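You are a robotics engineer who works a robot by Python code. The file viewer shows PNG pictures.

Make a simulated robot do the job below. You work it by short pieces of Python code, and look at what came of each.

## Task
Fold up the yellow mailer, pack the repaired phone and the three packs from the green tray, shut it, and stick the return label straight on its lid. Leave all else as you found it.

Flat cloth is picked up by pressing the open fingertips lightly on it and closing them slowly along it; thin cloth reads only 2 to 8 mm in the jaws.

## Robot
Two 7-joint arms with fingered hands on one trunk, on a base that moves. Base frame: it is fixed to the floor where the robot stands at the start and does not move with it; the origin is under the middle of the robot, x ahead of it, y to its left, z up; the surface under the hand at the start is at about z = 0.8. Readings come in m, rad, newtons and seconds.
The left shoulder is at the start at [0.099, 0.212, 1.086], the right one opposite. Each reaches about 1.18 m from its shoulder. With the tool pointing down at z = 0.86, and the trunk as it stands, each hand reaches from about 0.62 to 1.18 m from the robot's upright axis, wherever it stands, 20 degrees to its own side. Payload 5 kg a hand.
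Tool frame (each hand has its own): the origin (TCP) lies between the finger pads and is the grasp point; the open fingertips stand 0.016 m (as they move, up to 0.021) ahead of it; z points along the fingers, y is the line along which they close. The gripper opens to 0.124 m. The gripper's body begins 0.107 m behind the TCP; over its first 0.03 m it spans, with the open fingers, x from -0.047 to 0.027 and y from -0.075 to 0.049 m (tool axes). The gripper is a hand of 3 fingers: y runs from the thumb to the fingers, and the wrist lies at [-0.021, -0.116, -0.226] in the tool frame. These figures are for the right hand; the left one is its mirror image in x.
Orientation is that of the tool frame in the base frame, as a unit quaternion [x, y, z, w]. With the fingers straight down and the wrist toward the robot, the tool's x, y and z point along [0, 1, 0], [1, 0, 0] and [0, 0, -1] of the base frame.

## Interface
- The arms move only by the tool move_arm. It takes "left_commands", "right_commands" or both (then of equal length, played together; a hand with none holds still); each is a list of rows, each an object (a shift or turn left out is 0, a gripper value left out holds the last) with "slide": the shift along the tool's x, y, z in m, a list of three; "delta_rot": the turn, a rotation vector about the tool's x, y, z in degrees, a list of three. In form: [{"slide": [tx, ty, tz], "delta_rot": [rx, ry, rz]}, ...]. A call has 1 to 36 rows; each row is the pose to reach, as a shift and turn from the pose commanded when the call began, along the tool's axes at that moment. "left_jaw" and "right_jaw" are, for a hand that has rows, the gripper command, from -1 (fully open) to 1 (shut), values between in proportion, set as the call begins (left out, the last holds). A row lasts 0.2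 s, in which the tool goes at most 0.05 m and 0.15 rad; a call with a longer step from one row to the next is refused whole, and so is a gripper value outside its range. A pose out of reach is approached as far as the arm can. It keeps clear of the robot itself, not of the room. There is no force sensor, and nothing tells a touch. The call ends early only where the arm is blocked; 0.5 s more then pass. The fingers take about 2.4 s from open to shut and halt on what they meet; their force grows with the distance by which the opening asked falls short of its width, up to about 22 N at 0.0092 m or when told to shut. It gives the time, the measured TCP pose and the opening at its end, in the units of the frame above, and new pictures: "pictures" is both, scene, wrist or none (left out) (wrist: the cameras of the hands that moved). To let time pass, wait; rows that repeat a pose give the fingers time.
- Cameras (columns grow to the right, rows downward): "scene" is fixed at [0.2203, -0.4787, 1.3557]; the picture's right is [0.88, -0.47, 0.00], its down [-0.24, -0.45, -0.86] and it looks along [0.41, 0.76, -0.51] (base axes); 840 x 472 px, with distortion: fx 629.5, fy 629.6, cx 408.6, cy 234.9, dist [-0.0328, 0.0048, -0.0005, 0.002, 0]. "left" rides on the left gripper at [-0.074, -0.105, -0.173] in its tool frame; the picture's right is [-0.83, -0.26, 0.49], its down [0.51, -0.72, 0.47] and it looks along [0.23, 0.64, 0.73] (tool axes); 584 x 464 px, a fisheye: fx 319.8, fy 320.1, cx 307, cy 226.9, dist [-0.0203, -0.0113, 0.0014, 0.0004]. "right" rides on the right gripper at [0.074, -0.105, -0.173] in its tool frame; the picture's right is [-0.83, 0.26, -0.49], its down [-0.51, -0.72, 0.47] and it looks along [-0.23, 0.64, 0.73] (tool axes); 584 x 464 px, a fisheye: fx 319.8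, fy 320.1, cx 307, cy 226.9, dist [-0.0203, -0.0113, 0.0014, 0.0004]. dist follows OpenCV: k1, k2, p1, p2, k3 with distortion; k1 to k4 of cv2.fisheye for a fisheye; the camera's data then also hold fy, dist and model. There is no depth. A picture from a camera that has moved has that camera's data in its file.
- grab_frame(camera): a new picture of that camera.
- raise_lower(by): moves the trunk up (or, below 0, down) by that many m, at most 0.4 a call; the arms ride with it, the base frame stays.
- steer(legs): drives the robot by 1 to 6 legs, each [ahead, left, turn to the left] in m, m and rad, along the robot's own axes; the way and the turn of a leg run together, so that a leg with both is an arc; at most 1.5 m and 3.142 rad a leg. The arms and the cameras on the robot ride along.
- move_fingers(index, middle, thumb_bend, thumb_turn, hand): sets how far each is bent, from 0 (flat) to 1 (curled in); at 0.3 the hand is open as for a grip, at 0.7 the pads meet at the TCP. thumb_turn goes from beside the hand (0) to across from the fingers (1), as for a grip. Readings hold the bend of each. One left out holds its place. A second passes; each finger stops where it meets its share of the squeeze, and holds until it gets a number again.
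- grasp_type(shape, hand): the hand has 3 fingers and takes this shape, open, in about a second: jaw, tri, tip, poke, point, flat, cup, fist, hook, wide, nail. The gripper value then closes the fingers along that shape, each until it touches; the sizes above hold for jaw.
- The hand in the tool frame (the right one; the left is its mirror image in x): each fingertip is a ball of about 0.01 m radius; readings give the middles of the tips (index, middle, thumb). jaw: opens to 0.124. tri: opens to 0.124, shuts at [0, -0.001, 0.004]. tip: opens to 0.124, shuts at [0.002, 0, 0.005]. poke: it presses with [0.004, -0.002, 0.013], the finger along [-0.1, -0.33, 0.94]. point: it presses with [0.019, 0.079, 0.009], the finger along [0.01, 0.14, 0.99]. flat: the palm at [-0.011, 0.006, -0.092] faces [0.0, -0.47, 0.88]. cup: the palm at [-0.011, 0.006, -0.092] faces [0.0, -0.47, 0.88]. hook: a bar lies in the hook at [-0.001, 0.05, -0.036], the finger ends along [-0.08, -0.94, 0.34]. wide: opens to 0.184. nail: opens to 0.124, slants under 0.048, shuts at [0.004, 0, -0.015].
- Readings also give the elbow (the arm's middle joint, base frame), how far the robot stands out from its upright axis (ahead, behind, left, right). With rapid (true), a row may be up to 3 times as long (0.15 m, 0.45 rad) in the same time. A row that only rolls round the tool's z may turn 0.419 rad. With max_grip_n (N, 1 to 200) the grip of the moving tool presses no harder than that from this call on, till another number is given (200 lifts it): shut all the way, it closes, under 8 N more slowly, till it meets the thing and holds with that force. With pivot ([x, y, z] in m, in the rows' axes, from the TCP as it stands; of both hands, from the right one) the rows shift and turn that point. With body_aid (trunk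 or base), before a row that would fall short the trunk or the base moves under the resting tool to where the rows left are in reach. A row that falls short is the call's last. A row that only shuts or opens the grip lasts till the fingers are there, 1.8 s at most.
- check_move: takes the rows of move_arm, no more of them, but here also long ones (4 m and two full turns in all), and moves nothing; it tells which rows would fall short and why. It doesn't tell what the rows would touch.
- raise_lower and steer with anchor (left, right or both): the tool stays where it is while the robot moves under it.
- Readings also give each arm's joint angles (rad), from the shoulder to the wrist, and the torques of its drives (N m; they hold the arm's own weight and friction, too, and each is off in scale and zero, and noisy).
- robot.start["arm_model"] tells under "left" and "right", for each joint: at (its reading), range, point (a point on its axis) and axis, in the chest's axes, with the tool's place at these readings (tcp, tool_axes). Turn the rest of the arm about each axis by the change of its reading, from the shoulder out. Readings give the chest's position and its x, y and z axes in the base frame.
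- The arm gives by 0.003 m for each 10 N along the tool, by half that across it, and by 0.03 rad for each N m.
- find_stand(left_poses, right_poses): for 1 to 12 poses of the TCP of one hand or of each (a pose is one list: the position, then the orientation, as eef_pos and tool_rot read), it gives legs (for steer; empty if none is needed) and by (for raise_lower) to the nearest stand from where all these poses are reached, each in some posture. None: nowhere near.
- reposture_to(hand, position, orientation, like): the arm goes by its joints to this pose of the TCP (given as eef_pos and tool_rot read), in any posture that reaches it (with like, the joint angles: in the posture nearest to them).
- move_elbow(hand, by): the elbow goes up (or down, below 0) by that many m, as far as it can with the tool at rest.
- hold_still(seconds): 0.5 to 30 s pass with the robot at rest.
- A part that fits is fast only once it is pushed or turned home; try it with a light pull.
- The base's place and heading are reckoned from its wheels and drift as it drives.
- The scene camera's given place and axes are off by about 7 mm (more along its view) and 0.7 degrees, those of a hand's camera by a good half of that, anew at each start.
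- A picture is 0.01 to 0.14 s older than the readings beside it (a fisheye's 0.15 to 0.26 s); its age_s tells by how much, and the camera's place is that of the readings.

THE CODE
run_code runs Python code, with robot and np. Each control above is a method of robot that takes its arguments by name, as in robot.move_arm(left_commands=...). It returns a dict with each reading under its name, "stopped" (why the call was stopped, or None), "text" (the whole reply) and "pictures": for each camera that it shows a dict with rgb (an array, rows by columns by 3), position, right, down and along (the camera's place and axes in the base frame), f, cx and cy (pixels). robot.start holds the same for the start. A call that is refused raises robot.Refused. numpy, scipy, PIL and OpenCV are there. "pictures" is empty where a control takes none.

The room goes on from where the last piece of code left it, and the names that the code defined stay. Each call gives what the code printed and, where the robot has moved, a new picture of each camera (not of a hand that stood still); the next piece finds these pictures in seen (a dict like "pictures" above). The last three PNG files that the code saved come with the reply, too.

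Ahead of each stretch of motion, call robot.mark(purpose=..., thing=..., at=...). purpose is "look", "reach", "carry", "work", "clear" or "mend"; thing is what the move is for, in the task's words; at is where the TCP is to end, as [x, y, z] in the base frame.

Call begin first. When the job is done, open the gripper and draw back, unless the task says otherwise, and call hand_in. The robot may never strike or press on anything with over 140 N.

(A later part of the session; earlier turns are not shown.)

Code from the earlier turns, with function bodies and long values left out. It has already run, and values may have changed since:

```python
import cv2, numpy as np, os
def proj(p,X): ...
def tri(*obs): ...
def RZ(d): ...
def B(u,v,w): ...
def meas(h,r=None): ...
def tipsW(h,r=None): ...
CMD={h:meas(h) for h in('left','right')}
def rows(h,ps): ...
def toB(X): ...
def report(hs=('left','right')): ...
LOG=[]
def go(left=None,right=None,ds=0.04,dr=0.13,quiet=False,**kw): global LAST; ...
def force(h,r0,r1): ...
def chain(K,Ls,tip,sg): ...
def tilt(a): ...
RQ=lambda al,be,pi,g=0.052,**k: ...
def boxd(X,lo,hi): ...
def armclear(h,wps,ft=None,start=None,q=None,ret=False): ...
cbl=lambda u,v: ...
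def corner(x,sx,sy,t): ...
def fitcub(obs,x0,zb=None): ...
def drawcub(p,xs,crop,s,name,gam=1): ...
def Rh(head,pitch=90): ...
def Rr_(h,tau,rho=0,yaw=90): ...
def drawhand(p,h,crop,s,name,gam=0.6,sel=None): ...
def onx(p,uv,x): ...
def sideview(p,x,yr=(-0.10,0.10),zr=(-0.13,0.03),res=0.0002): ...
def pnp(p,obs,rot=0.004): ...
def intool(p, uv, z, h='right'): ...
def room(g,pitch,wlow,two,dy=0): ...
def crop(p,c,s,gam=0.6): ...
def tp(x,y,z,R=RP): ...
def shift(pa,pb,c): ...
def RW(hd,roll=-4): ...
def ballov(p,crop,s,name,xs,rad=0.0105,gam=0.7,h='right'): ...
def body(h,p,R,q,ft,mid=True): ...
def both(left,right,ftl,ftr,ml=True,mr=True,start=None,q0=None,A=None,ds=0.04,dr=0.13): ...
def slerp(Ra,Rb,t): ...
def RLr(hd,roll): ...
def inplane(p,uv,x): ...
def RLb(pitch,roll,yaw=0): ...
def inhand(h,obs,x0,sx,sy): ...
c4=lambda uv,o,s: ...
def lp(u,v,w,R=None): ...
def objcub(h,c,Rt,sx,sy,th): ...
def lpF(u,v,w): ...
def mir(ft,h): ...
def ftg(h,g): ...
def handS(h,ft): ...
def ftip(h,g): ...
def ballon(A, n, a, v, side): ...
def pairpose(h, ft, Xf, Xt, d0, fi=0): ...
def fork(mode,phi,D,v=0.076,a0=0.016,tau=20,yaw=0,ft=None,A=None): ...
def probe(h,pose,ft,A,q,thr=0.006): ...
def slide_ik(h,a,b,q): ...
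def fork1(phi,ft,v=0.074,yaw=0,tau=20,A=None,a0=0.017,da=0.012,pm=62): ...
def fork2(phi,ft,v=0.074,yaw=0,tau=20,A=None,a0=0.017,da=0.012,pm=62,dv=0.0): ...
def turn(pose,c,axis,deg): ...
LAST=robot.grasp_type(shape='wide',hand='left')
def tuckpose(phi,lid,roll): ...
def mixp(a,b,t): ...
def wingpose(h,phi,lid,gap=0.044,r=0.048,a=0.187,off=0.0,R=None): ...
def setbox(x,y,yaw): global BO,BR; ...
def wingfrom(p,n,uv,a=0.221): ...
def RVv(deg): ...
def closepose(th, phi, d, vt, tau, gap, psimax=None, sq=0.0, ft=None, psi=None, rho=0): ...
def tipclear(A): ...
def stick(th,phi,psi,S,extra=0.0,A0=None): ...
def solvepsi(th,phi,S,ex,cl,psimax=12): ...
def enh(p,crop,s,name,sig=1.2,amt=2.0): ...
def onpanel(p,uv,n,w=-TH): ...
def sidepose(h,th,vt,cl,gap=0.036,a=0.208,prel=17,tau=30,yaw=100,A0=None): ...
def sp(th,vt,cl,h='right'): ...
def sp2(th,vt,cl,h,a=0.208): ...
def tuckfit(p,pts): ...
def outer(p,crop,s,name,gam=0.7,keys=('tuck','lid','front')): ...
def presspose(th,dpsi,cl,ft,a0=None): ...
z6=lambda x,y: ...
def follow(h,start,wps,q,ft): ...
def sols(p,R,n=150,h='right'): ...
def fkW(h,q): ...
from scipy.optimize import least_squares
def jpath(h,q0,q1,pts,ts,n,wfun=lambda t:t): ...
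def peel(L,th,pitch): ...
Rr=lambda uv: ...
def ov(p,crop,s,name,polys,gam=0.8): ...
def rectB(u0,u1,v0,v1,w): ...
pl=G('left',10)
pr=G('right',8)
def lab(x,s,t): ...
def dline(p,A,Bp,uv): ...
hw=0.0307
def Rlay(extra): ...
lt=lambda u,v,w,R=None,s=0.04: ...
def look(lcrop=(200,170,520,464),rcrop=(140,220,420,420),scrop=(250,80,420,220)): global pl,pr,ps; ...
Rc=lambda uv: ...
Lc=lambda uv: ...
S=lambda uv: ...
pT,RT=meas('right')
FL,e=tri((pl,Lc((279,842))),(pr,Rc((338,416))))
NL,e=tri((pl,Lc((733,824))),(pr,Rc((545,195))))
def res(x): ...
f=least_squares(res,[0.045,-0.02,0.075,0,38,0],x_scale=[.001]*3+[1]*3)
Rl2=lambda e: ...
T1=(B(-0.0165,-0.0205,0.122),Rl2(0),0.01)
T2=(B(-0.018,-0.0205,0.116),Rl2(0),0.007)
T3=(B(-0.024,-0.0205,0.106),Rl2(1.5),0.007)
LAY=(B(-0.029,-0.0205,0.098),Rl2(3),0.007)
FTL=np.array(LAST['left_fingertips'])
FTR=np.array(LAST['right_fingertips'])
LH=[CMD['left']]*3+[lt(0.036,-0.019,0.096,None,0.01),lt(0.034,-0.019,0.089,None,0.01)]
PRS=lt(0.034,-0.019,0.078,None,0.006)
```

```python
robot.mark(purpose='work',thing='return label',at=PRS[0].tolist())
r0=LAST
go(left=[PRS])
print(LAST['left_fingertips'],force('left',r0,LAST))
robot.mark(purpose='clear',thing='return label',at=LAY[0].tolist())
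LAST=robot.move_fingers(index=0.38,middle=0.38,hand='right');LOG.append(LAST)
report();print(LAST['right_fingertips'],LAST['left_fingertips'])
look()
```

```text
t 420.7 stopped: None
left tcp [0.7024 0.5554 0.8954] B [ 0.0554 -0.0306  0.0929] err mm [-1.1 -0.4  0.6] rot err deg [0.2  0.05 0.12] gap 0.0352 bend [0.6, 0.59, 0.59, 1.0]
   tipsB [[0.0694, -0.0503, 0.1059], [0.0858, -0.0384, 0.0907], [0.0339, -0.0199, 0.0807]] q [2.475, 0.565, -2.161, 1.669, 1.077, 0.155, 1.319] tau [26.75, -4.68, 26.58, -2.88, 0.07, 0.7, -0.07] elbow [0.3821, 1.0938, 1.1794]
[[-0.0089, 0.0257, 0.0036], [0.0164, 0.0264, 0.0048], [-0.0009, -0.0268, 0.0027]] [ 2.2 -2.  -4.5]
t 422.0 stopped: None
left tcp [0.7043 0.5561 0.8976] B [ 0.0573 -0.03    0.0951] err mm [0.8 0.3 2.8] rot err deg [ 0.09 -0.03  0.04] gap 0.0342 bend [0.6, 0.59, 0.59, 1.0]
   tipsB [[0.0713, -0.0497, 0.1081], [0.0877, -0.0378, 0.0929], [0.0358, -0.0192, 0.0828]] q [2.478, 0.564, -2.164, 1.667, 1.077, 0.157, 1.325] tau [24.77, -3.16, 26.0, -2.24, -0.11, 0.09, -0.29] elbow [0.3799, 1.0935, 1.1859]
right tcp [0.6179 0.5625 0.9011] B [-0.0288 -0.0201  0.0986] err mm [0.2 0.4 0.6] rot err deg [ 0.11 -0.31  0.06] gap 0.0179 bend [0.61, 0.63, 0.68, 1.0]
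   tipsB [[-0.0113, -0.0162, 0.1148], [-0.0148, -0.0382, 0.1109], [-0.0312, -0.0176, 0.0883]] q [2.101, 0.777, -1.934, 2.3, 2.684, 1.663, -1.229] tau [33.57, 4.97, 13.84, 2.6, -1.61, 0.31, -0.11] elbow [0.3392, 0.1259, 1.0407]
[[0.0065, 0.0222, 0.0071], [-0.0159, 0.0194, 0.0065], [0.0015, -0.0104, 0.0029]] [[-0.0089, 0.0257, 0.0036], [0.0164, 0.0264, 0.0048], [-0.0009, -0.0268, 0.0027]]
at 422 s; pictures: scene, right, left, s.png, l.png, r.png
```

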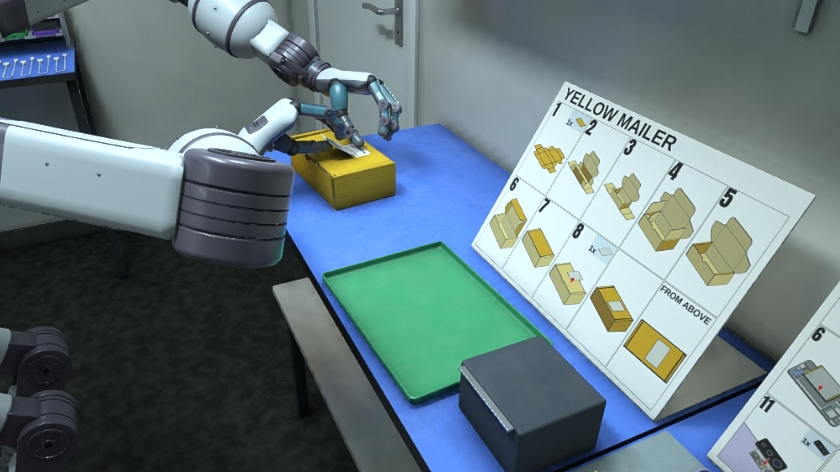

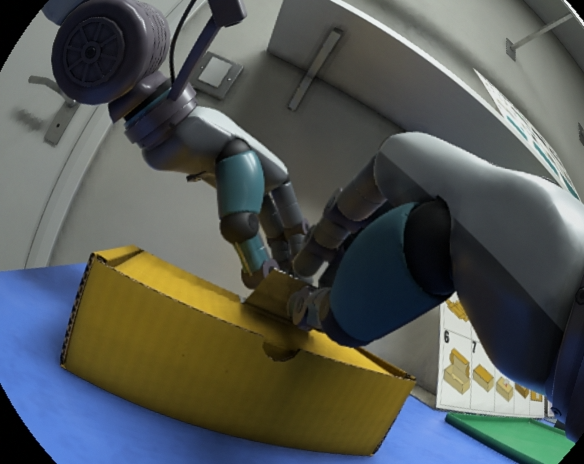

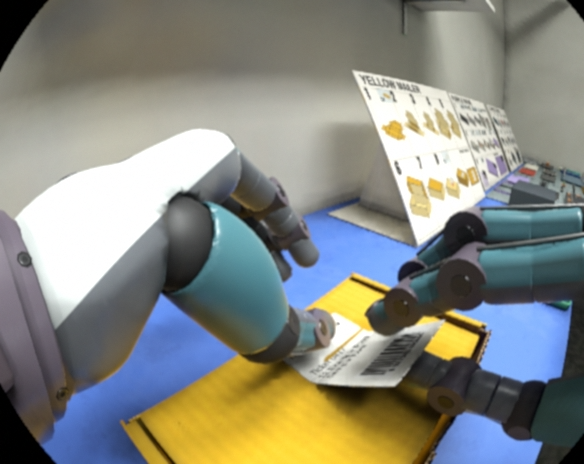

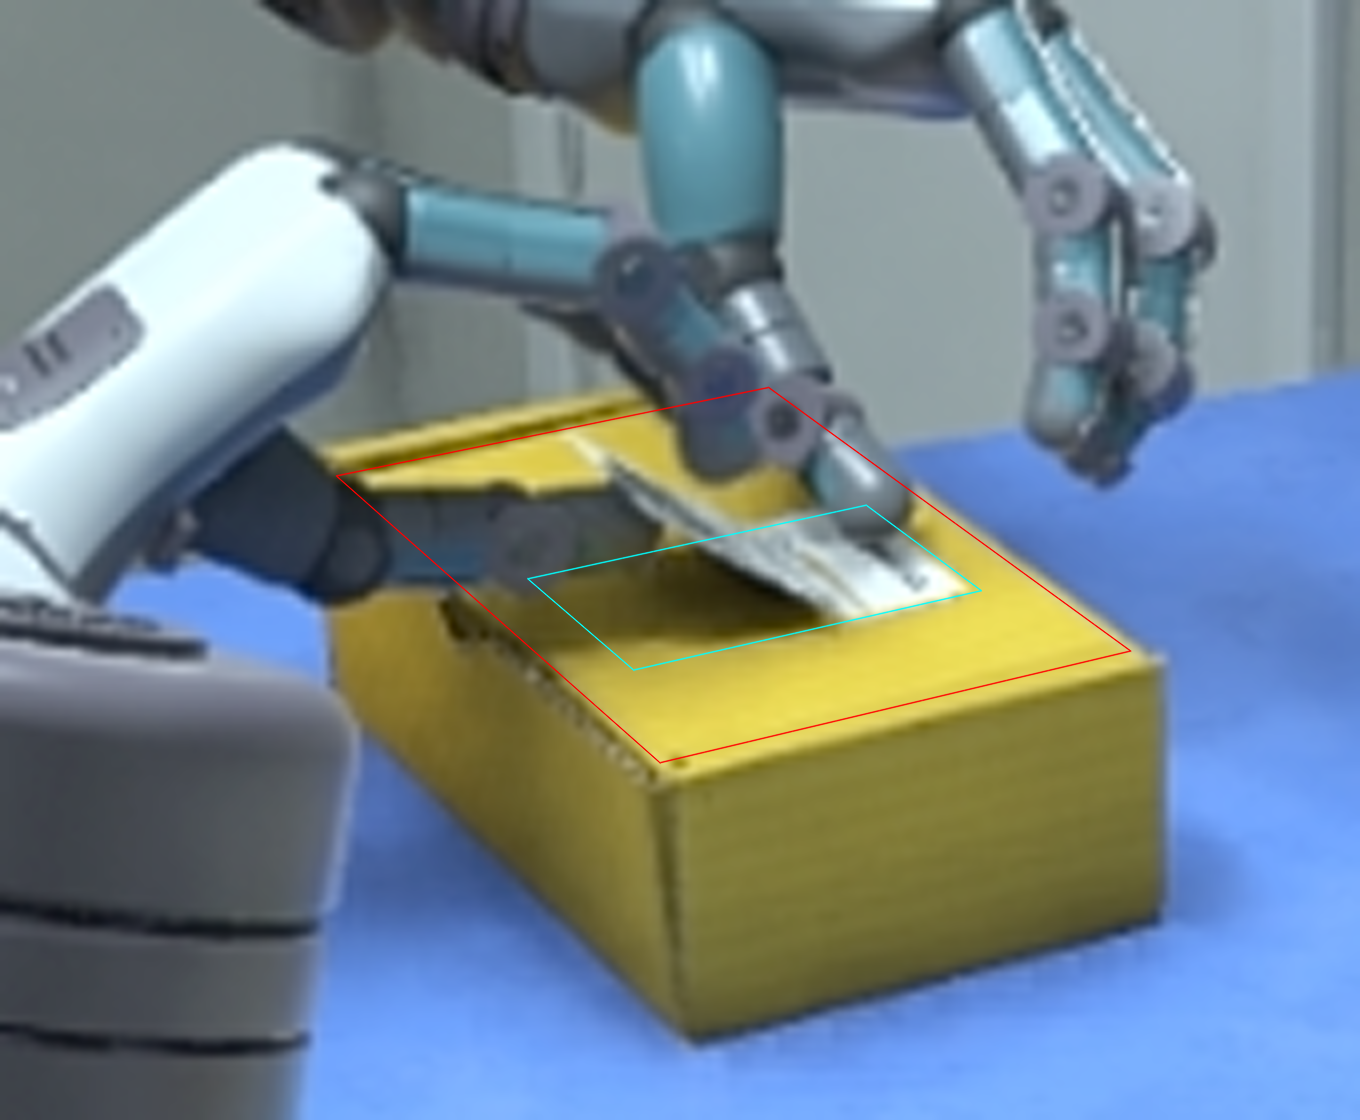

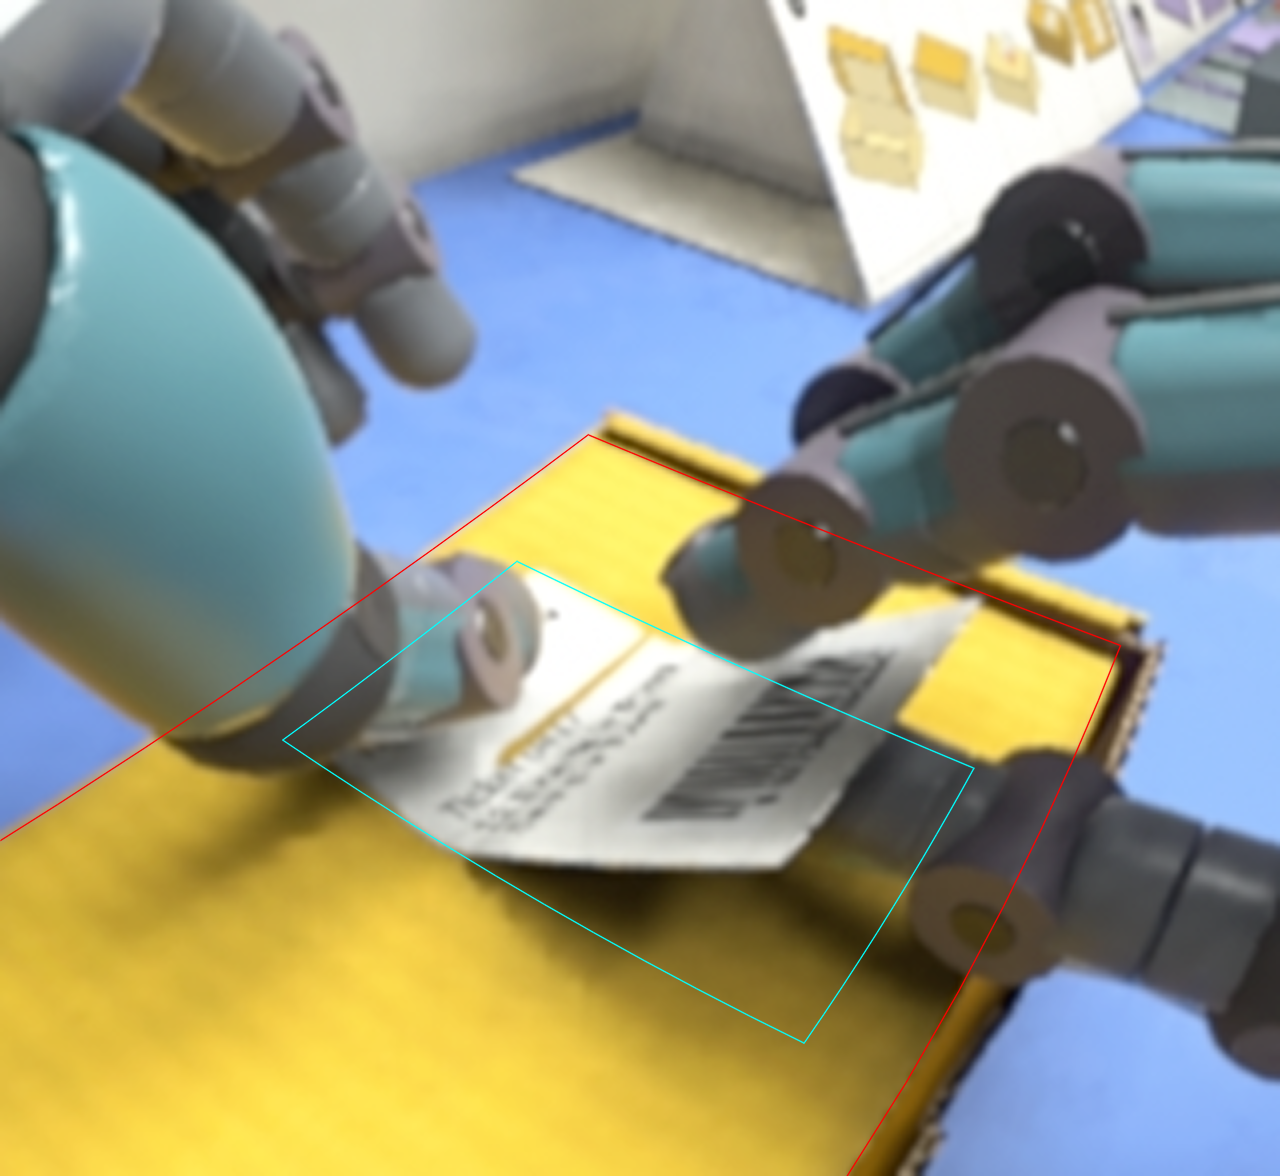

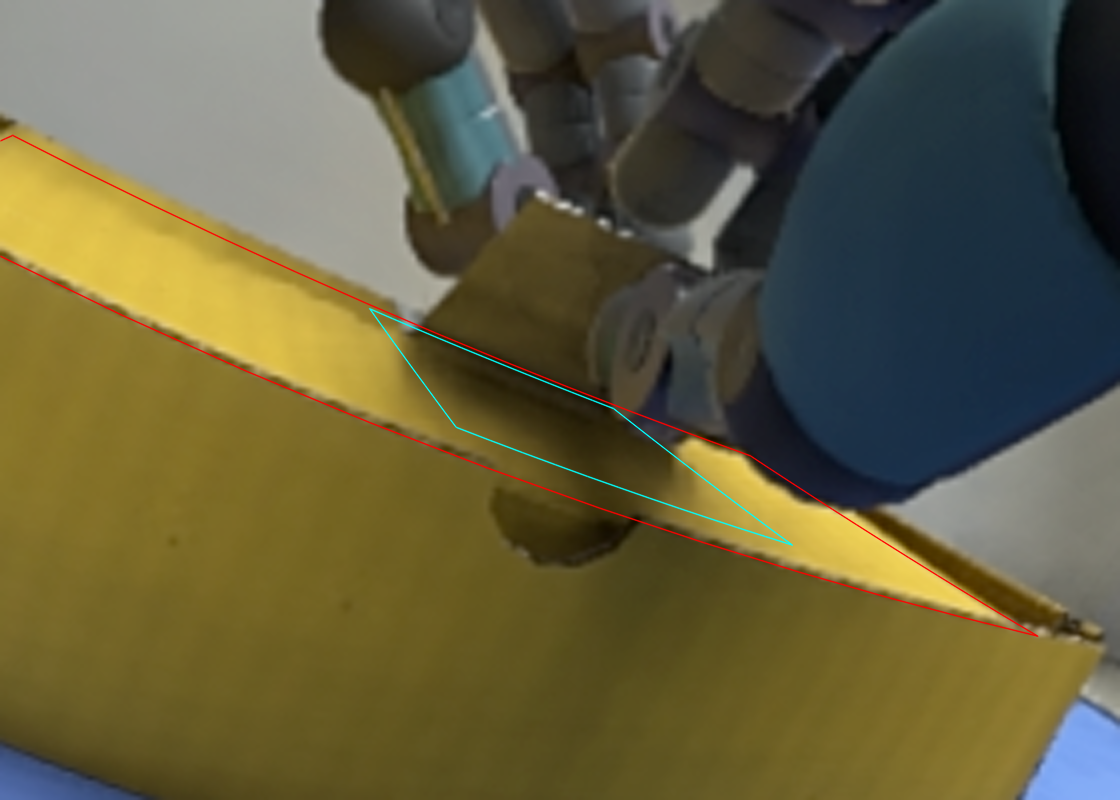

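```python
O1=(B(-0.036,-0.0205,0.098),LAY[1],0.004)
robot.mark(purpose='clear',thing='return label',at=B(-0.07,-0.021,0.102).tolist())
go(right=[O1])
print(LAST['right_fingertips'],LAST['left_fingertips'],toB(tipsW('left')[2]))
look()
```

```text
t 423.2 stopped: None
right tcp [0.6107 0.5624 0.9003] B [-0.036  -0.0199  0.0978] err mm [-0.   0.6 -0.2] rot err deg [ 0.04 -0.24  0.02] gap 0.038 bend [0.49, 0.51, 0.68, 1.0]
   tipsB [[-0.0095, -0.0181, 0.1293], [-0.0116, -0.0402, 0.1247], [-0.0394, -0.0179, 0.0852]] q [2.094, 0.778, -1.934, 2.314, 2.677, 1.677, -1.236] tau [34.11, 3.95, 14.23, 4.79, -1.93, 0.31, -0.09] elbow [0.3345, 0.1248, 1.0357]
[[0.0063, 0.04, 0.0073], [-0.0161, 0.0374, 0.0083], [0.0008, -0.0128, 0.0032]] [[-0.0089, 0.0257, 0.0036], [0.0164, 0.0264, 0.0048], [-0.0005, -0.0288, 0.0045]] [ 0.0335 -0.0201  0.0808]
at 423 s; pictures: scene, right, s.png, l.png, r.png
```

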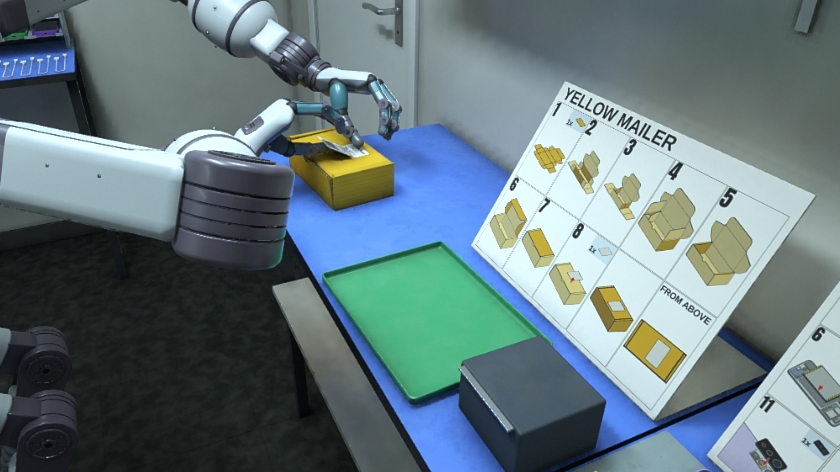

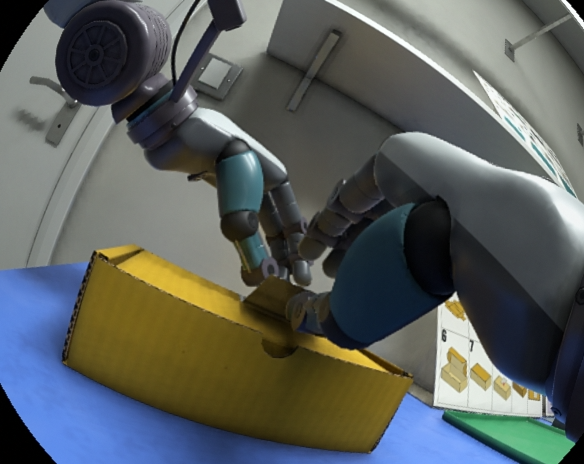

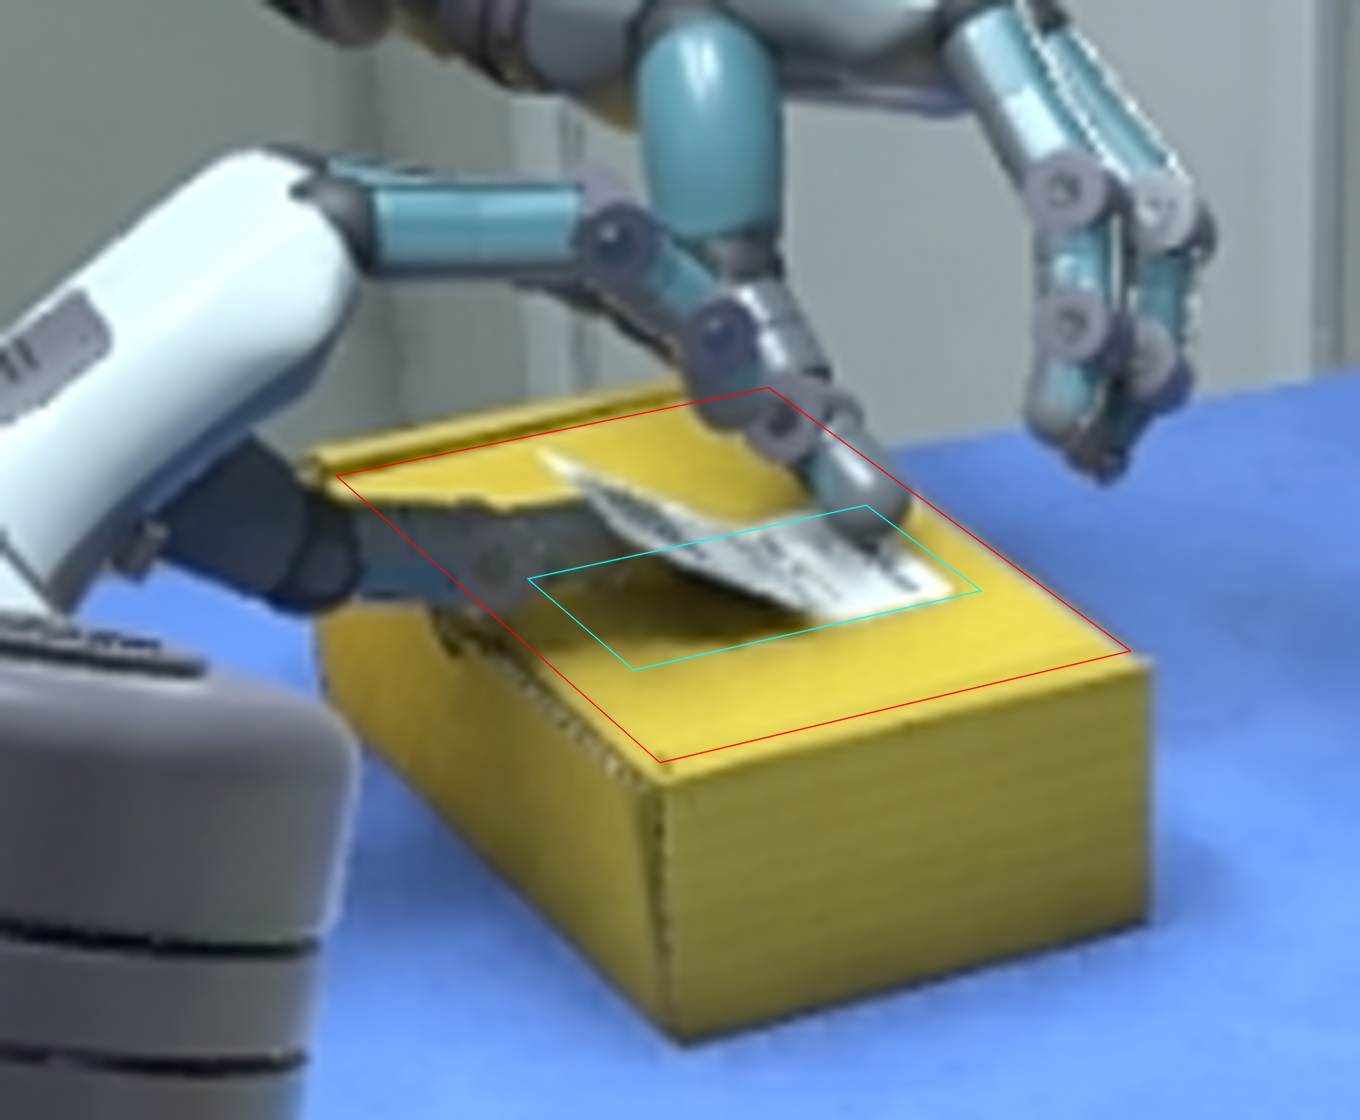

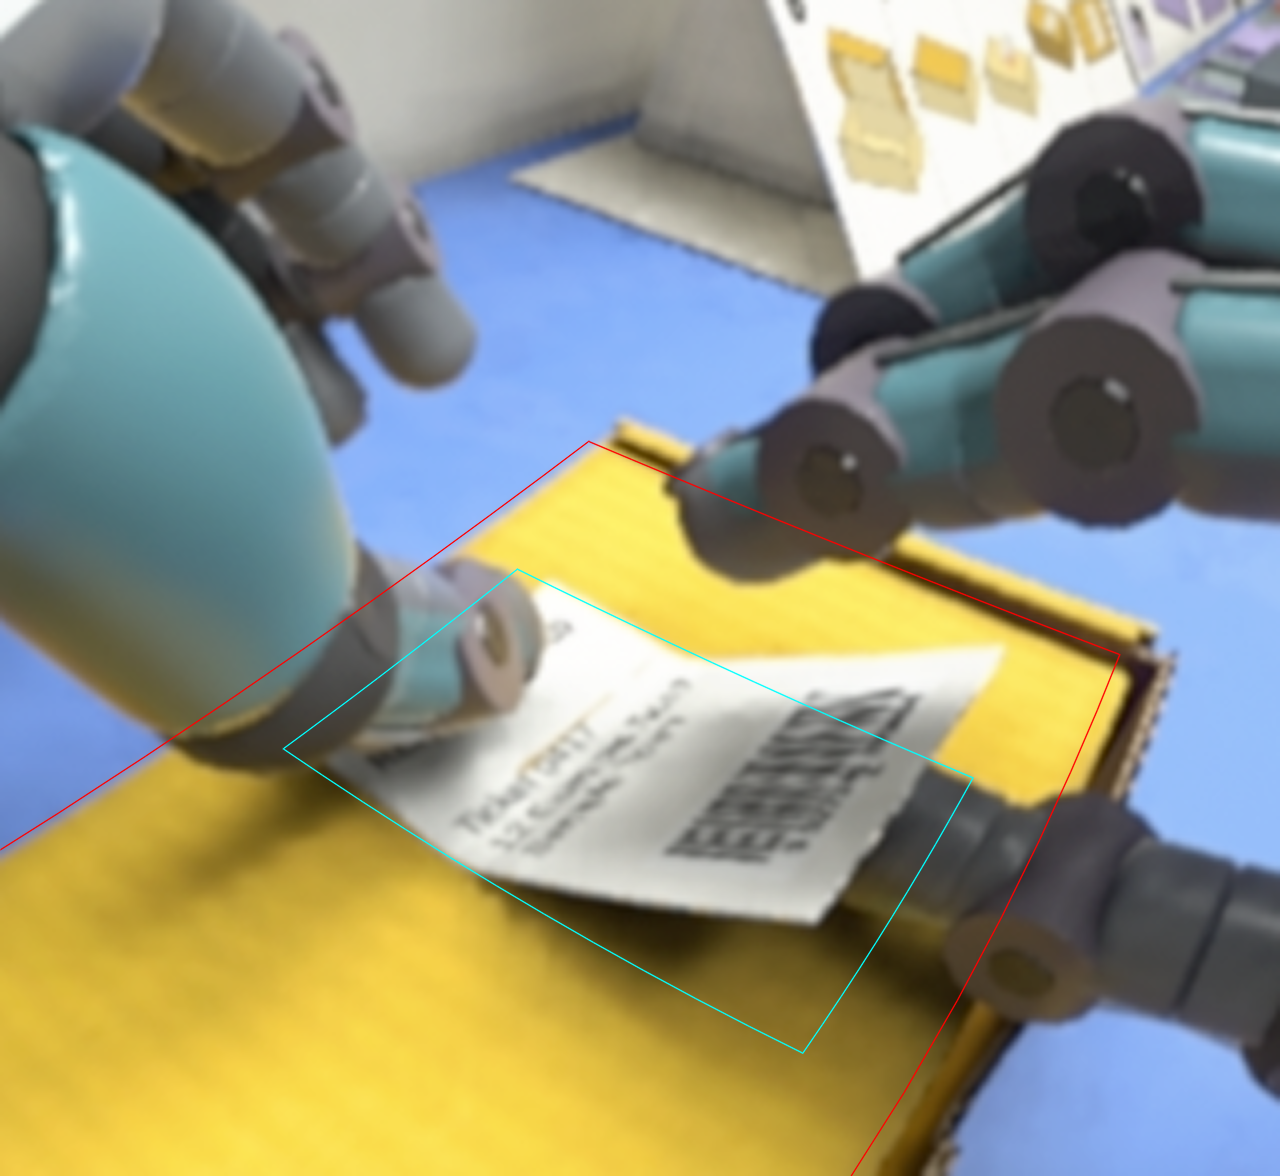

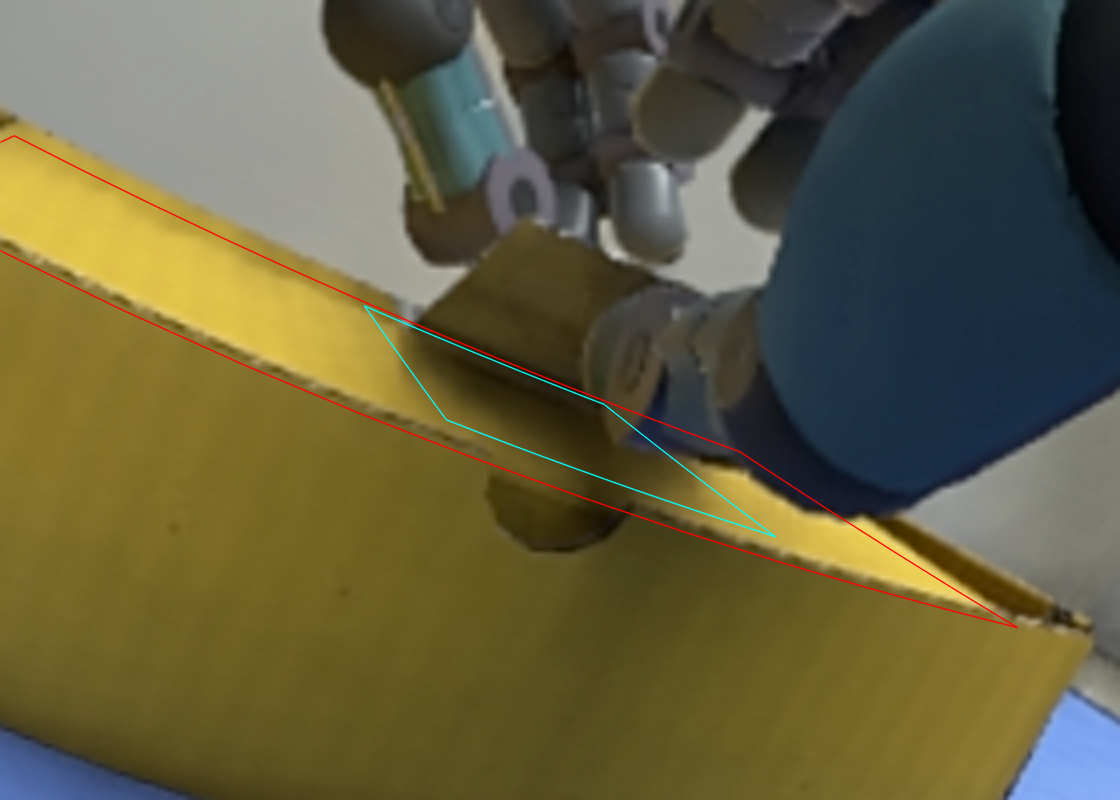

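```python
cp=np.array(LAST['chest position']);cR=np.array(LAST['chest axes']).T
th=np.array(LAST['right_fingertips'][2]);c=CMD['right'][0]+CMD['right'][1]@th
W_=[turn(CMD['right'],c,(0,1,0),d) for d in range(7,85,7)]
r=robot.check_move(right_commands=rows('right',W_));print(r['text'])
for d in (0,15,30,45,60,75):
    p,R=turn(CMD['right'],c,(0,1,0),d);S_=[s for s in sols(p,R,80) if s[0]>0.03 and s[1][0]>0.5 and s[1][2]<0]
    S_.sort(key=lambda s:s[2][2]);print(d)
    for s in S_[::max(1,len(S_)//8)]: print('    %.2f'%s[0],s[1].round(2),s[2].round(2))
```

```text
right hand would fall short: row 7, 8, 9, 10, 11, 12 (row 7: joint 5, 7 at its end (1 is at the shoulder); short by 0.002 m and 0.07 rad; another posture of the arm reaches the last pose; with body_aid the robot looks for a place from which the rows are in reach)
right fingertips at the last pose, as now bent (base frame): [[0.656, 0.567, 0.862], [0.651, 0.542, 0.864], [0.608, 0.564, 0.888]]
0
    0.19 [ 0.73  0.08 -0.34  2.32 -0.55 -0.81  0.55] [0.06 0.41 0.62]
    0.19 [ 0.79  0.22 -0.43  2.32  2.53  0.9  -2.41] [0.08 0.35 0.63]
    0.19 [ 1.07  0.59 -0.79  2.32  2.47  1.2  -1.96] [0.17 0.19 0.73]
    0.19 [ 1.29  0.73 -1.04  2.32 -0.65 -1.34  1.37] [0.22 0.14 0.8 ]
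    0.19 [ 1.36  0.76 -1.12  2.32  2.51  1.38 -1.72] [0.24 0.13 0.82]
    0.19 [ 1.49  0.79 -1.27  2.32 -0.61 -1.44  1.51] [0.26 0.12 0.86]
    0.19 [ 1.67  0.82 -1.46  2.32  2.57  1.51 -1.52] [0.28 0.11 0.91]
    0.19 [ 1.83  0.82 -1.63  2.32 -0.54 -1.58  1.72] [0.3  0.11 0.96]
    0.19 [ 1.97  0.81 -1.79  2.32 -0.5  -1.63  1.81] [0.32 0.12 1.  ]
    0.13 [ 2.22  0.74 -2.07  2.32  2.74  1.72 -1.14] [0.35 0.14 1.08]
    0.19 [ 2.49  0.58 -2.38  2.32 -0.25 -1.81  2.28] [0.38 0.2  1.18]
15
    0.17 [ 0.85 -0.01 -0.3   2.34 -0.36 -1.17  0.31] [0.11 0.45 0.63]
    0.17 [ 0.8  -0.2  -0.2   2.34 -0.33 -1.1   0.09] [0.09 0.54 0.63]
    0.17 [ 0.9   0.12 -0.37  2.34 -0.36 -1.23  0.46] [0.13 0.39 0.64]
    0.07 [ 0.98  0.3  -0.49  2.34  2.79  1.3  -2.48] [0.16 0.31 0.66]
    0.17 [ 0.98  0.3  -0.49  2.34 -0.35 -1.3   0.66] [0.16 0.31 0.66]
    0.17 [ 1.06  0.43 -0.6   2.34 -0.34 -1.35  0.82] [0.19 0.26 0.7 ]
    0.17 [ 1.1   0.48 -0.64  2.34 -0.33 -1.37  0.88] [0.2  0.24 0.71]
    0.17 [ 1.21  0.59 -0.78  2.34 -0.3  -1.42  1.03] [0.22 0.19 0.76]
    0.17 [ 1.58  0.78 -1.19  2.34 -0.21 -1.52  1.39] [0.28 0.12 0.89]
    0.17 [ 1.73  0.81 -1.35  2.34 -0.18 -1.54  1.5 ] [0.3  0.11 0.93]
    0.17 [ 2.37  0.74 -2.06  2.34 -0.01 -1.59  1.99] [0.35 0.14 1.14]
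    0.17 [ 2.59  0.62 -2.31  2.34  0.06 -1.58  2.21] [0.36 0.18 1.22]
30
    0.19 [ 0.97 -0.21 -0.18  2.29 -0.33 -1.48  0.05] [0.16 0.54 0.66]
    0.18 [ 0.97 -0.22 -0.17  2.29 -0.33 -1.48  0.04] [0.16 0.55 0.66]
    0.04 [ 0.95 -0.37 -0.1   2.29 -0.37 -1.43 -0.11] [0.15 0.61 0.68]
    0.22 [ 1.1   0.2  -0.42  2.29 -0.17 -1.6   0.5 ] [0.22 0.36 0.68]
    0.22 [ 1.13  0.28 -0.47  2.29 -0.13 -1.61  0.59] [0.23 0.32 0.7 ]
    0.22 [ 1.23  0.43 -0.6   2.29 -0.05 -1.63  0.78] [0.25 0.26 0.74]
    0.22 [ 1.34  0.55 -0.74  2.29  0.02 -1.63  0.95] [0.27 0.21 0.79]
    0.22 [ 1.41  0.61 -0.82  2.29  0.05 -1.63  1.03] [0.28 0.19 0.81]
    0.22 [ 1.43  0.62 -0.84  2.29  0.06 -1.63  1.05] [0.28 0.18 0.82]
    0.22 [ 1.43  0.63 -0.85  2.29  0.07 -1.63  1.06] [0.28 0.18 0.83]
    0.22 [ 1.49  0.66 -0.92  2.29  0.09 -1.62  1.12] [0.29 0.16 0.85]
    0.22 [ 1.55  0.7  -0.99  2.29  0.12 -1.62  1.19] [0.3  0.15 0.87]
    0.09 [ 2.49  0.74 -2.03  2.29 -2.77  1.43 -1.23] [0.34 0.14 1.18]
45
    0.14 [ 1.21  0.11 -0.35  2.19 -0.07 -1.87  0.4 ] [0.27 0.4  0.71]
    0.18 [ 1.42  0.47 -0.67  2.19  0.26 -1.83  0.86] [0.31 0.24 0.8 ]
    0.09 [ 1.54  0.59 -0.82  2.19 -2.78  1.78 -2.12] [0.32 0.19 0.85]
    0.17 [ 1.67  0.67 -0.97  2.19 -2.69  1.72 -1.99] [0.33 0.16 0.91]
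    0.32 [ 1.92  0.76 -1.27  2.19  0.57 -1.61  1.35] [0.34 0.13 1.  ]
    0.32 [ 2.07  0.79 -1.44  2.19 -2.52  1.54 -1.69] [0.34 0.12 1.05]
    0.32 [ 2.43  0.77 -1.84  2.19  0.71 -1.38  1.66] [0.34 0.13 1.16]
    0.32 [ 2.58  0.72 -2.02  2.19  0.74 -1.29  1.76] [0.33 0.14 1.21]
60
    0.05 [ 1.56  0.47 -0.7   2.05  0.53 -1.96  0.89] [0.34 0.24 0.85]
    0.10 [ 1.62  0.53 -0.79  2.05  0.6  -1.91  0.97] [0.35 0.22 0.88]
    0.13 [ 1.66  0.57 -0.85  2.05 -2.49  1.88 -2.12] [0.35 0.2  0.89]
    0.18 [ 1.74  0.61 -0.94  2.05  0.71 -1.82  1.09] [0.35 0.19 0.92]
    0.20 [ 1.76  0.63 -0.98  2.05 -2.41  1.8  -2.03] [0.35 0.18 0.93]
    0.23 [ 1.8   0.65 -1.02  2.05 -2.39  1.78 -2.01] [0.35 0.17 0.95]
    0.47 [ 2.17  0.74 -1.47  2.05 -2.19  1.54 -1.8 ] [0.35 0.14 1.08]
    0.47 [ 2.29  0.75 -1.61  2.05  1.   -1.46  1.4 ] [0.35 0.14 1.12]
    0.47 [ 2.48  0.73 -1.83  2.05  1.06 -1.33  1.48] [0.35 0.15 1.18]
75
    0.06 [ 1.77  0.54 -0.9   1.87 -2.24  1.94 -2.13] [0.37 0.22 0.93]
    0.09 [ 1.8   0.56 -0.95  1.87  0.93 -1.92  1.04] [0.37 0.21 0.94]
    0.12 [ 1.84  0.58 -0.99  1.87  0.97 -1.89  1.06] [0.37 0.2  0.96]
    0.19 [ 1.92  0.62 -1.11  1.87  1.04 -1.81  1.11] [0.37 0.19 0.99]
    0.22 [ 1.96  0.63 -1.15  1.87  1.06 -1.78  1.13] [0.37 0.18 1.  ]
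    0.25 [ 1.98  0.64 -1.19  1.87  1.08 -1.76  1.14] [0.37 0.18 1.01]
    0.32 [ 2.07  0.67 -1.3   1.87 -2.    1.69 -1.97] [0.37 0.17 1.05]
    0.42 [ 2.55  0.65 -1.91  1.87  1.41 -1.3   1.29] [0.36 0.17 1.21]
    0.31 [ 2.66  0.61 -2.06  1.87  1.47 -1.2   1.31] [0.35 0.19 1.25]
    0.13 [ 2.84  0.51 -2.3   1.87  1.6  -1.    1.31] [0.34 0.23 1.32]
    0.03 [ 2.94  0.42 -2.45  1.87  1.7  -0.87  1.3 ] [0.33 0.26 1.37]
at 423 s; pictures: scene
```

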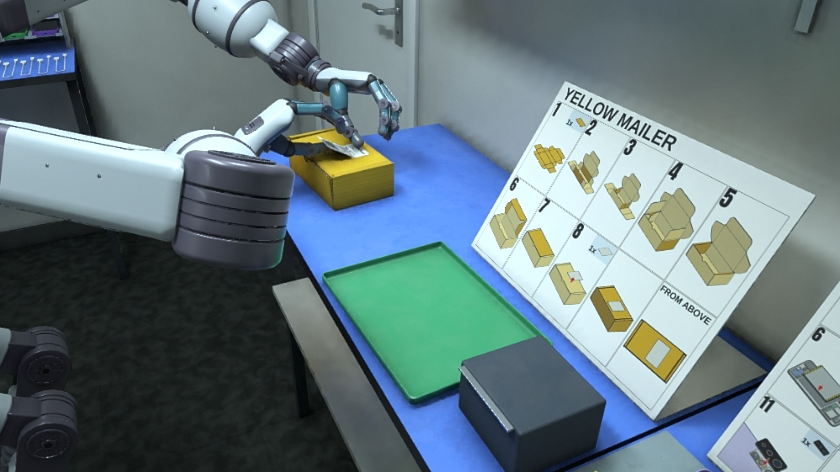

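```python
for g in (0.005,0.02,0.04,0.06,0.08,0.1,0.124,0.16):
    t=ftg('right',g)[2];J=chain(np.array([-0.033,-0.121]),np.array([0.062,0.043,0.025]),t[1:],-1);d=J[3]-J[2]
    print(g,t.round(4),'distal deg',np.degrees(np.arctan2(d[0],d[1])).round(1))
g=robot.grab_frame(camera='right');print(g['text'][:1500])
prev=None
for r in LOG:
    if prev is not None and abs(r['right_finger_gap']-prev['right_finger_gap'])>0.012 and r['clock']-prev['clock']<2.6: print('R',prev['clock'],round(r['clock']-prev['clock'],1),r['right_shape'],prev['right_finger_gap'],'->',r['right_finger_gap'])
    if prev is not None and abs(r['left_finger_gap']-prev['left_finger_gap'])>0.012 and r['clock']-prev['clock']<2.6: print('L',prev['clock'],round(r['clock']-prev['clock'],1),r['left_shape'],prev['left_finger_gap'],'->',r['left_finger_gap'])
    prev=r
look(lcrop=(270,290,470,430))
enh(pl,(350,320,470,420),11,'l.png')
```

```text
0.005 [ 0.     -0.0125  0.004 ] distal deg 29.6
0.02 [ 0.    -0.02   0.004] distal deg 29.6
0.04 [ 0.    -0.03   0.004] distal deg 27.3
0.06 [ 0.    -0.04   0.004] distal deg 21.6
0.08 [ 0.    -0.05   0.004] distal deg 14.8
0.1 [ 0.    -0.06   0.004] distal deg 4.7
0.124 [ 0.     -0.072   0.0031] distal deg -17.5
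0.16 [ 0.     -0.09   -0.0079] distal deg -5.4
taken
L 26.0 1.5 jaw 0.0432 -> 0.0064
R 48.3 1.5 jaw 0.0699 -> 0.1063
R 89.1 2.3 jaw 0.1046 -> 0.0455
L 96.0 2.1 jaw 0.0845 -> 0.0532
R 114.1 1.5 wide 0.1837 -> 0.1574
R 116.7 1.5 wide 0.1508 -> 0.1029
R 121.3 1.9 wide 0.0536 -> 0.0753
R 123.2 2.3 wide 0.0753 -> 0.1838
R 127.0 2.4 wide 0.1838 -> 0.1453
L 142.3 1.1 jaw 0.0512 -> 0.0373
L 143.4 1.6 jaw 0.0373 -> 0.0241
R 145.0 1.9 wide 0.1306 -> 0.16
R 146.9 1.8 wide 0.16 -> 0.0709
R 148.7 1.5 wide 0.0709 -> 0.0528
R 161.9 1.2 wide 0.0557 -> 0.0429
R 163.1 1.8 wide 0.0429 -> 0.0275
R 202.9 0.9 tip 0.0576 -> 0.1175
R 209.7 0.9 tip 0.0907 -> 0.0779
R 210.6 1.7 tip 0.0779 -> 0.0453
R 218.3 2.1 point 0.1189 -> 0.0
R 229.4 2.6 wide 0.0 -> 0.1795
R 238.2 1.7 wide 0.1596 -> 0.1475
R 253.6 1.2 point 0.0 -> 0.1188
R 259.0 1.5 point 0.1188 -> 0.0
L 259.0 1.5 tip 0.1001 -> 0.0831
R 276.7 1.4 point 0.0 -> 0.1191
R 279.3 1.6 point 0.1191 -> 0.0002
L 279.3 1.6 tip 0.0997 -> 0.082
L 280.9 1.1 tip 0.082 -> 0.0677
L 335.8 1.3 wide 0.1658 -> 0.1424
R 339.8 2.1 wide 0.153 -> 0.053
L 368.9 2.5 wide 0.1521 -> 0.0394
R 388.3 1.2 wide 0.0413 -> 0.0542
R 396.2 1.1 wide 0.0398 -> 0.0228
R 397.3 1.6 wide 0.0228 -> 0.0
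R 420.7 1.3 fingers 0.0007 -> 0.0179
R 422.0 1.2 fingers 0.0179 -> 0.038
at 423 s; pictures: s.png, r.png, l.png
```

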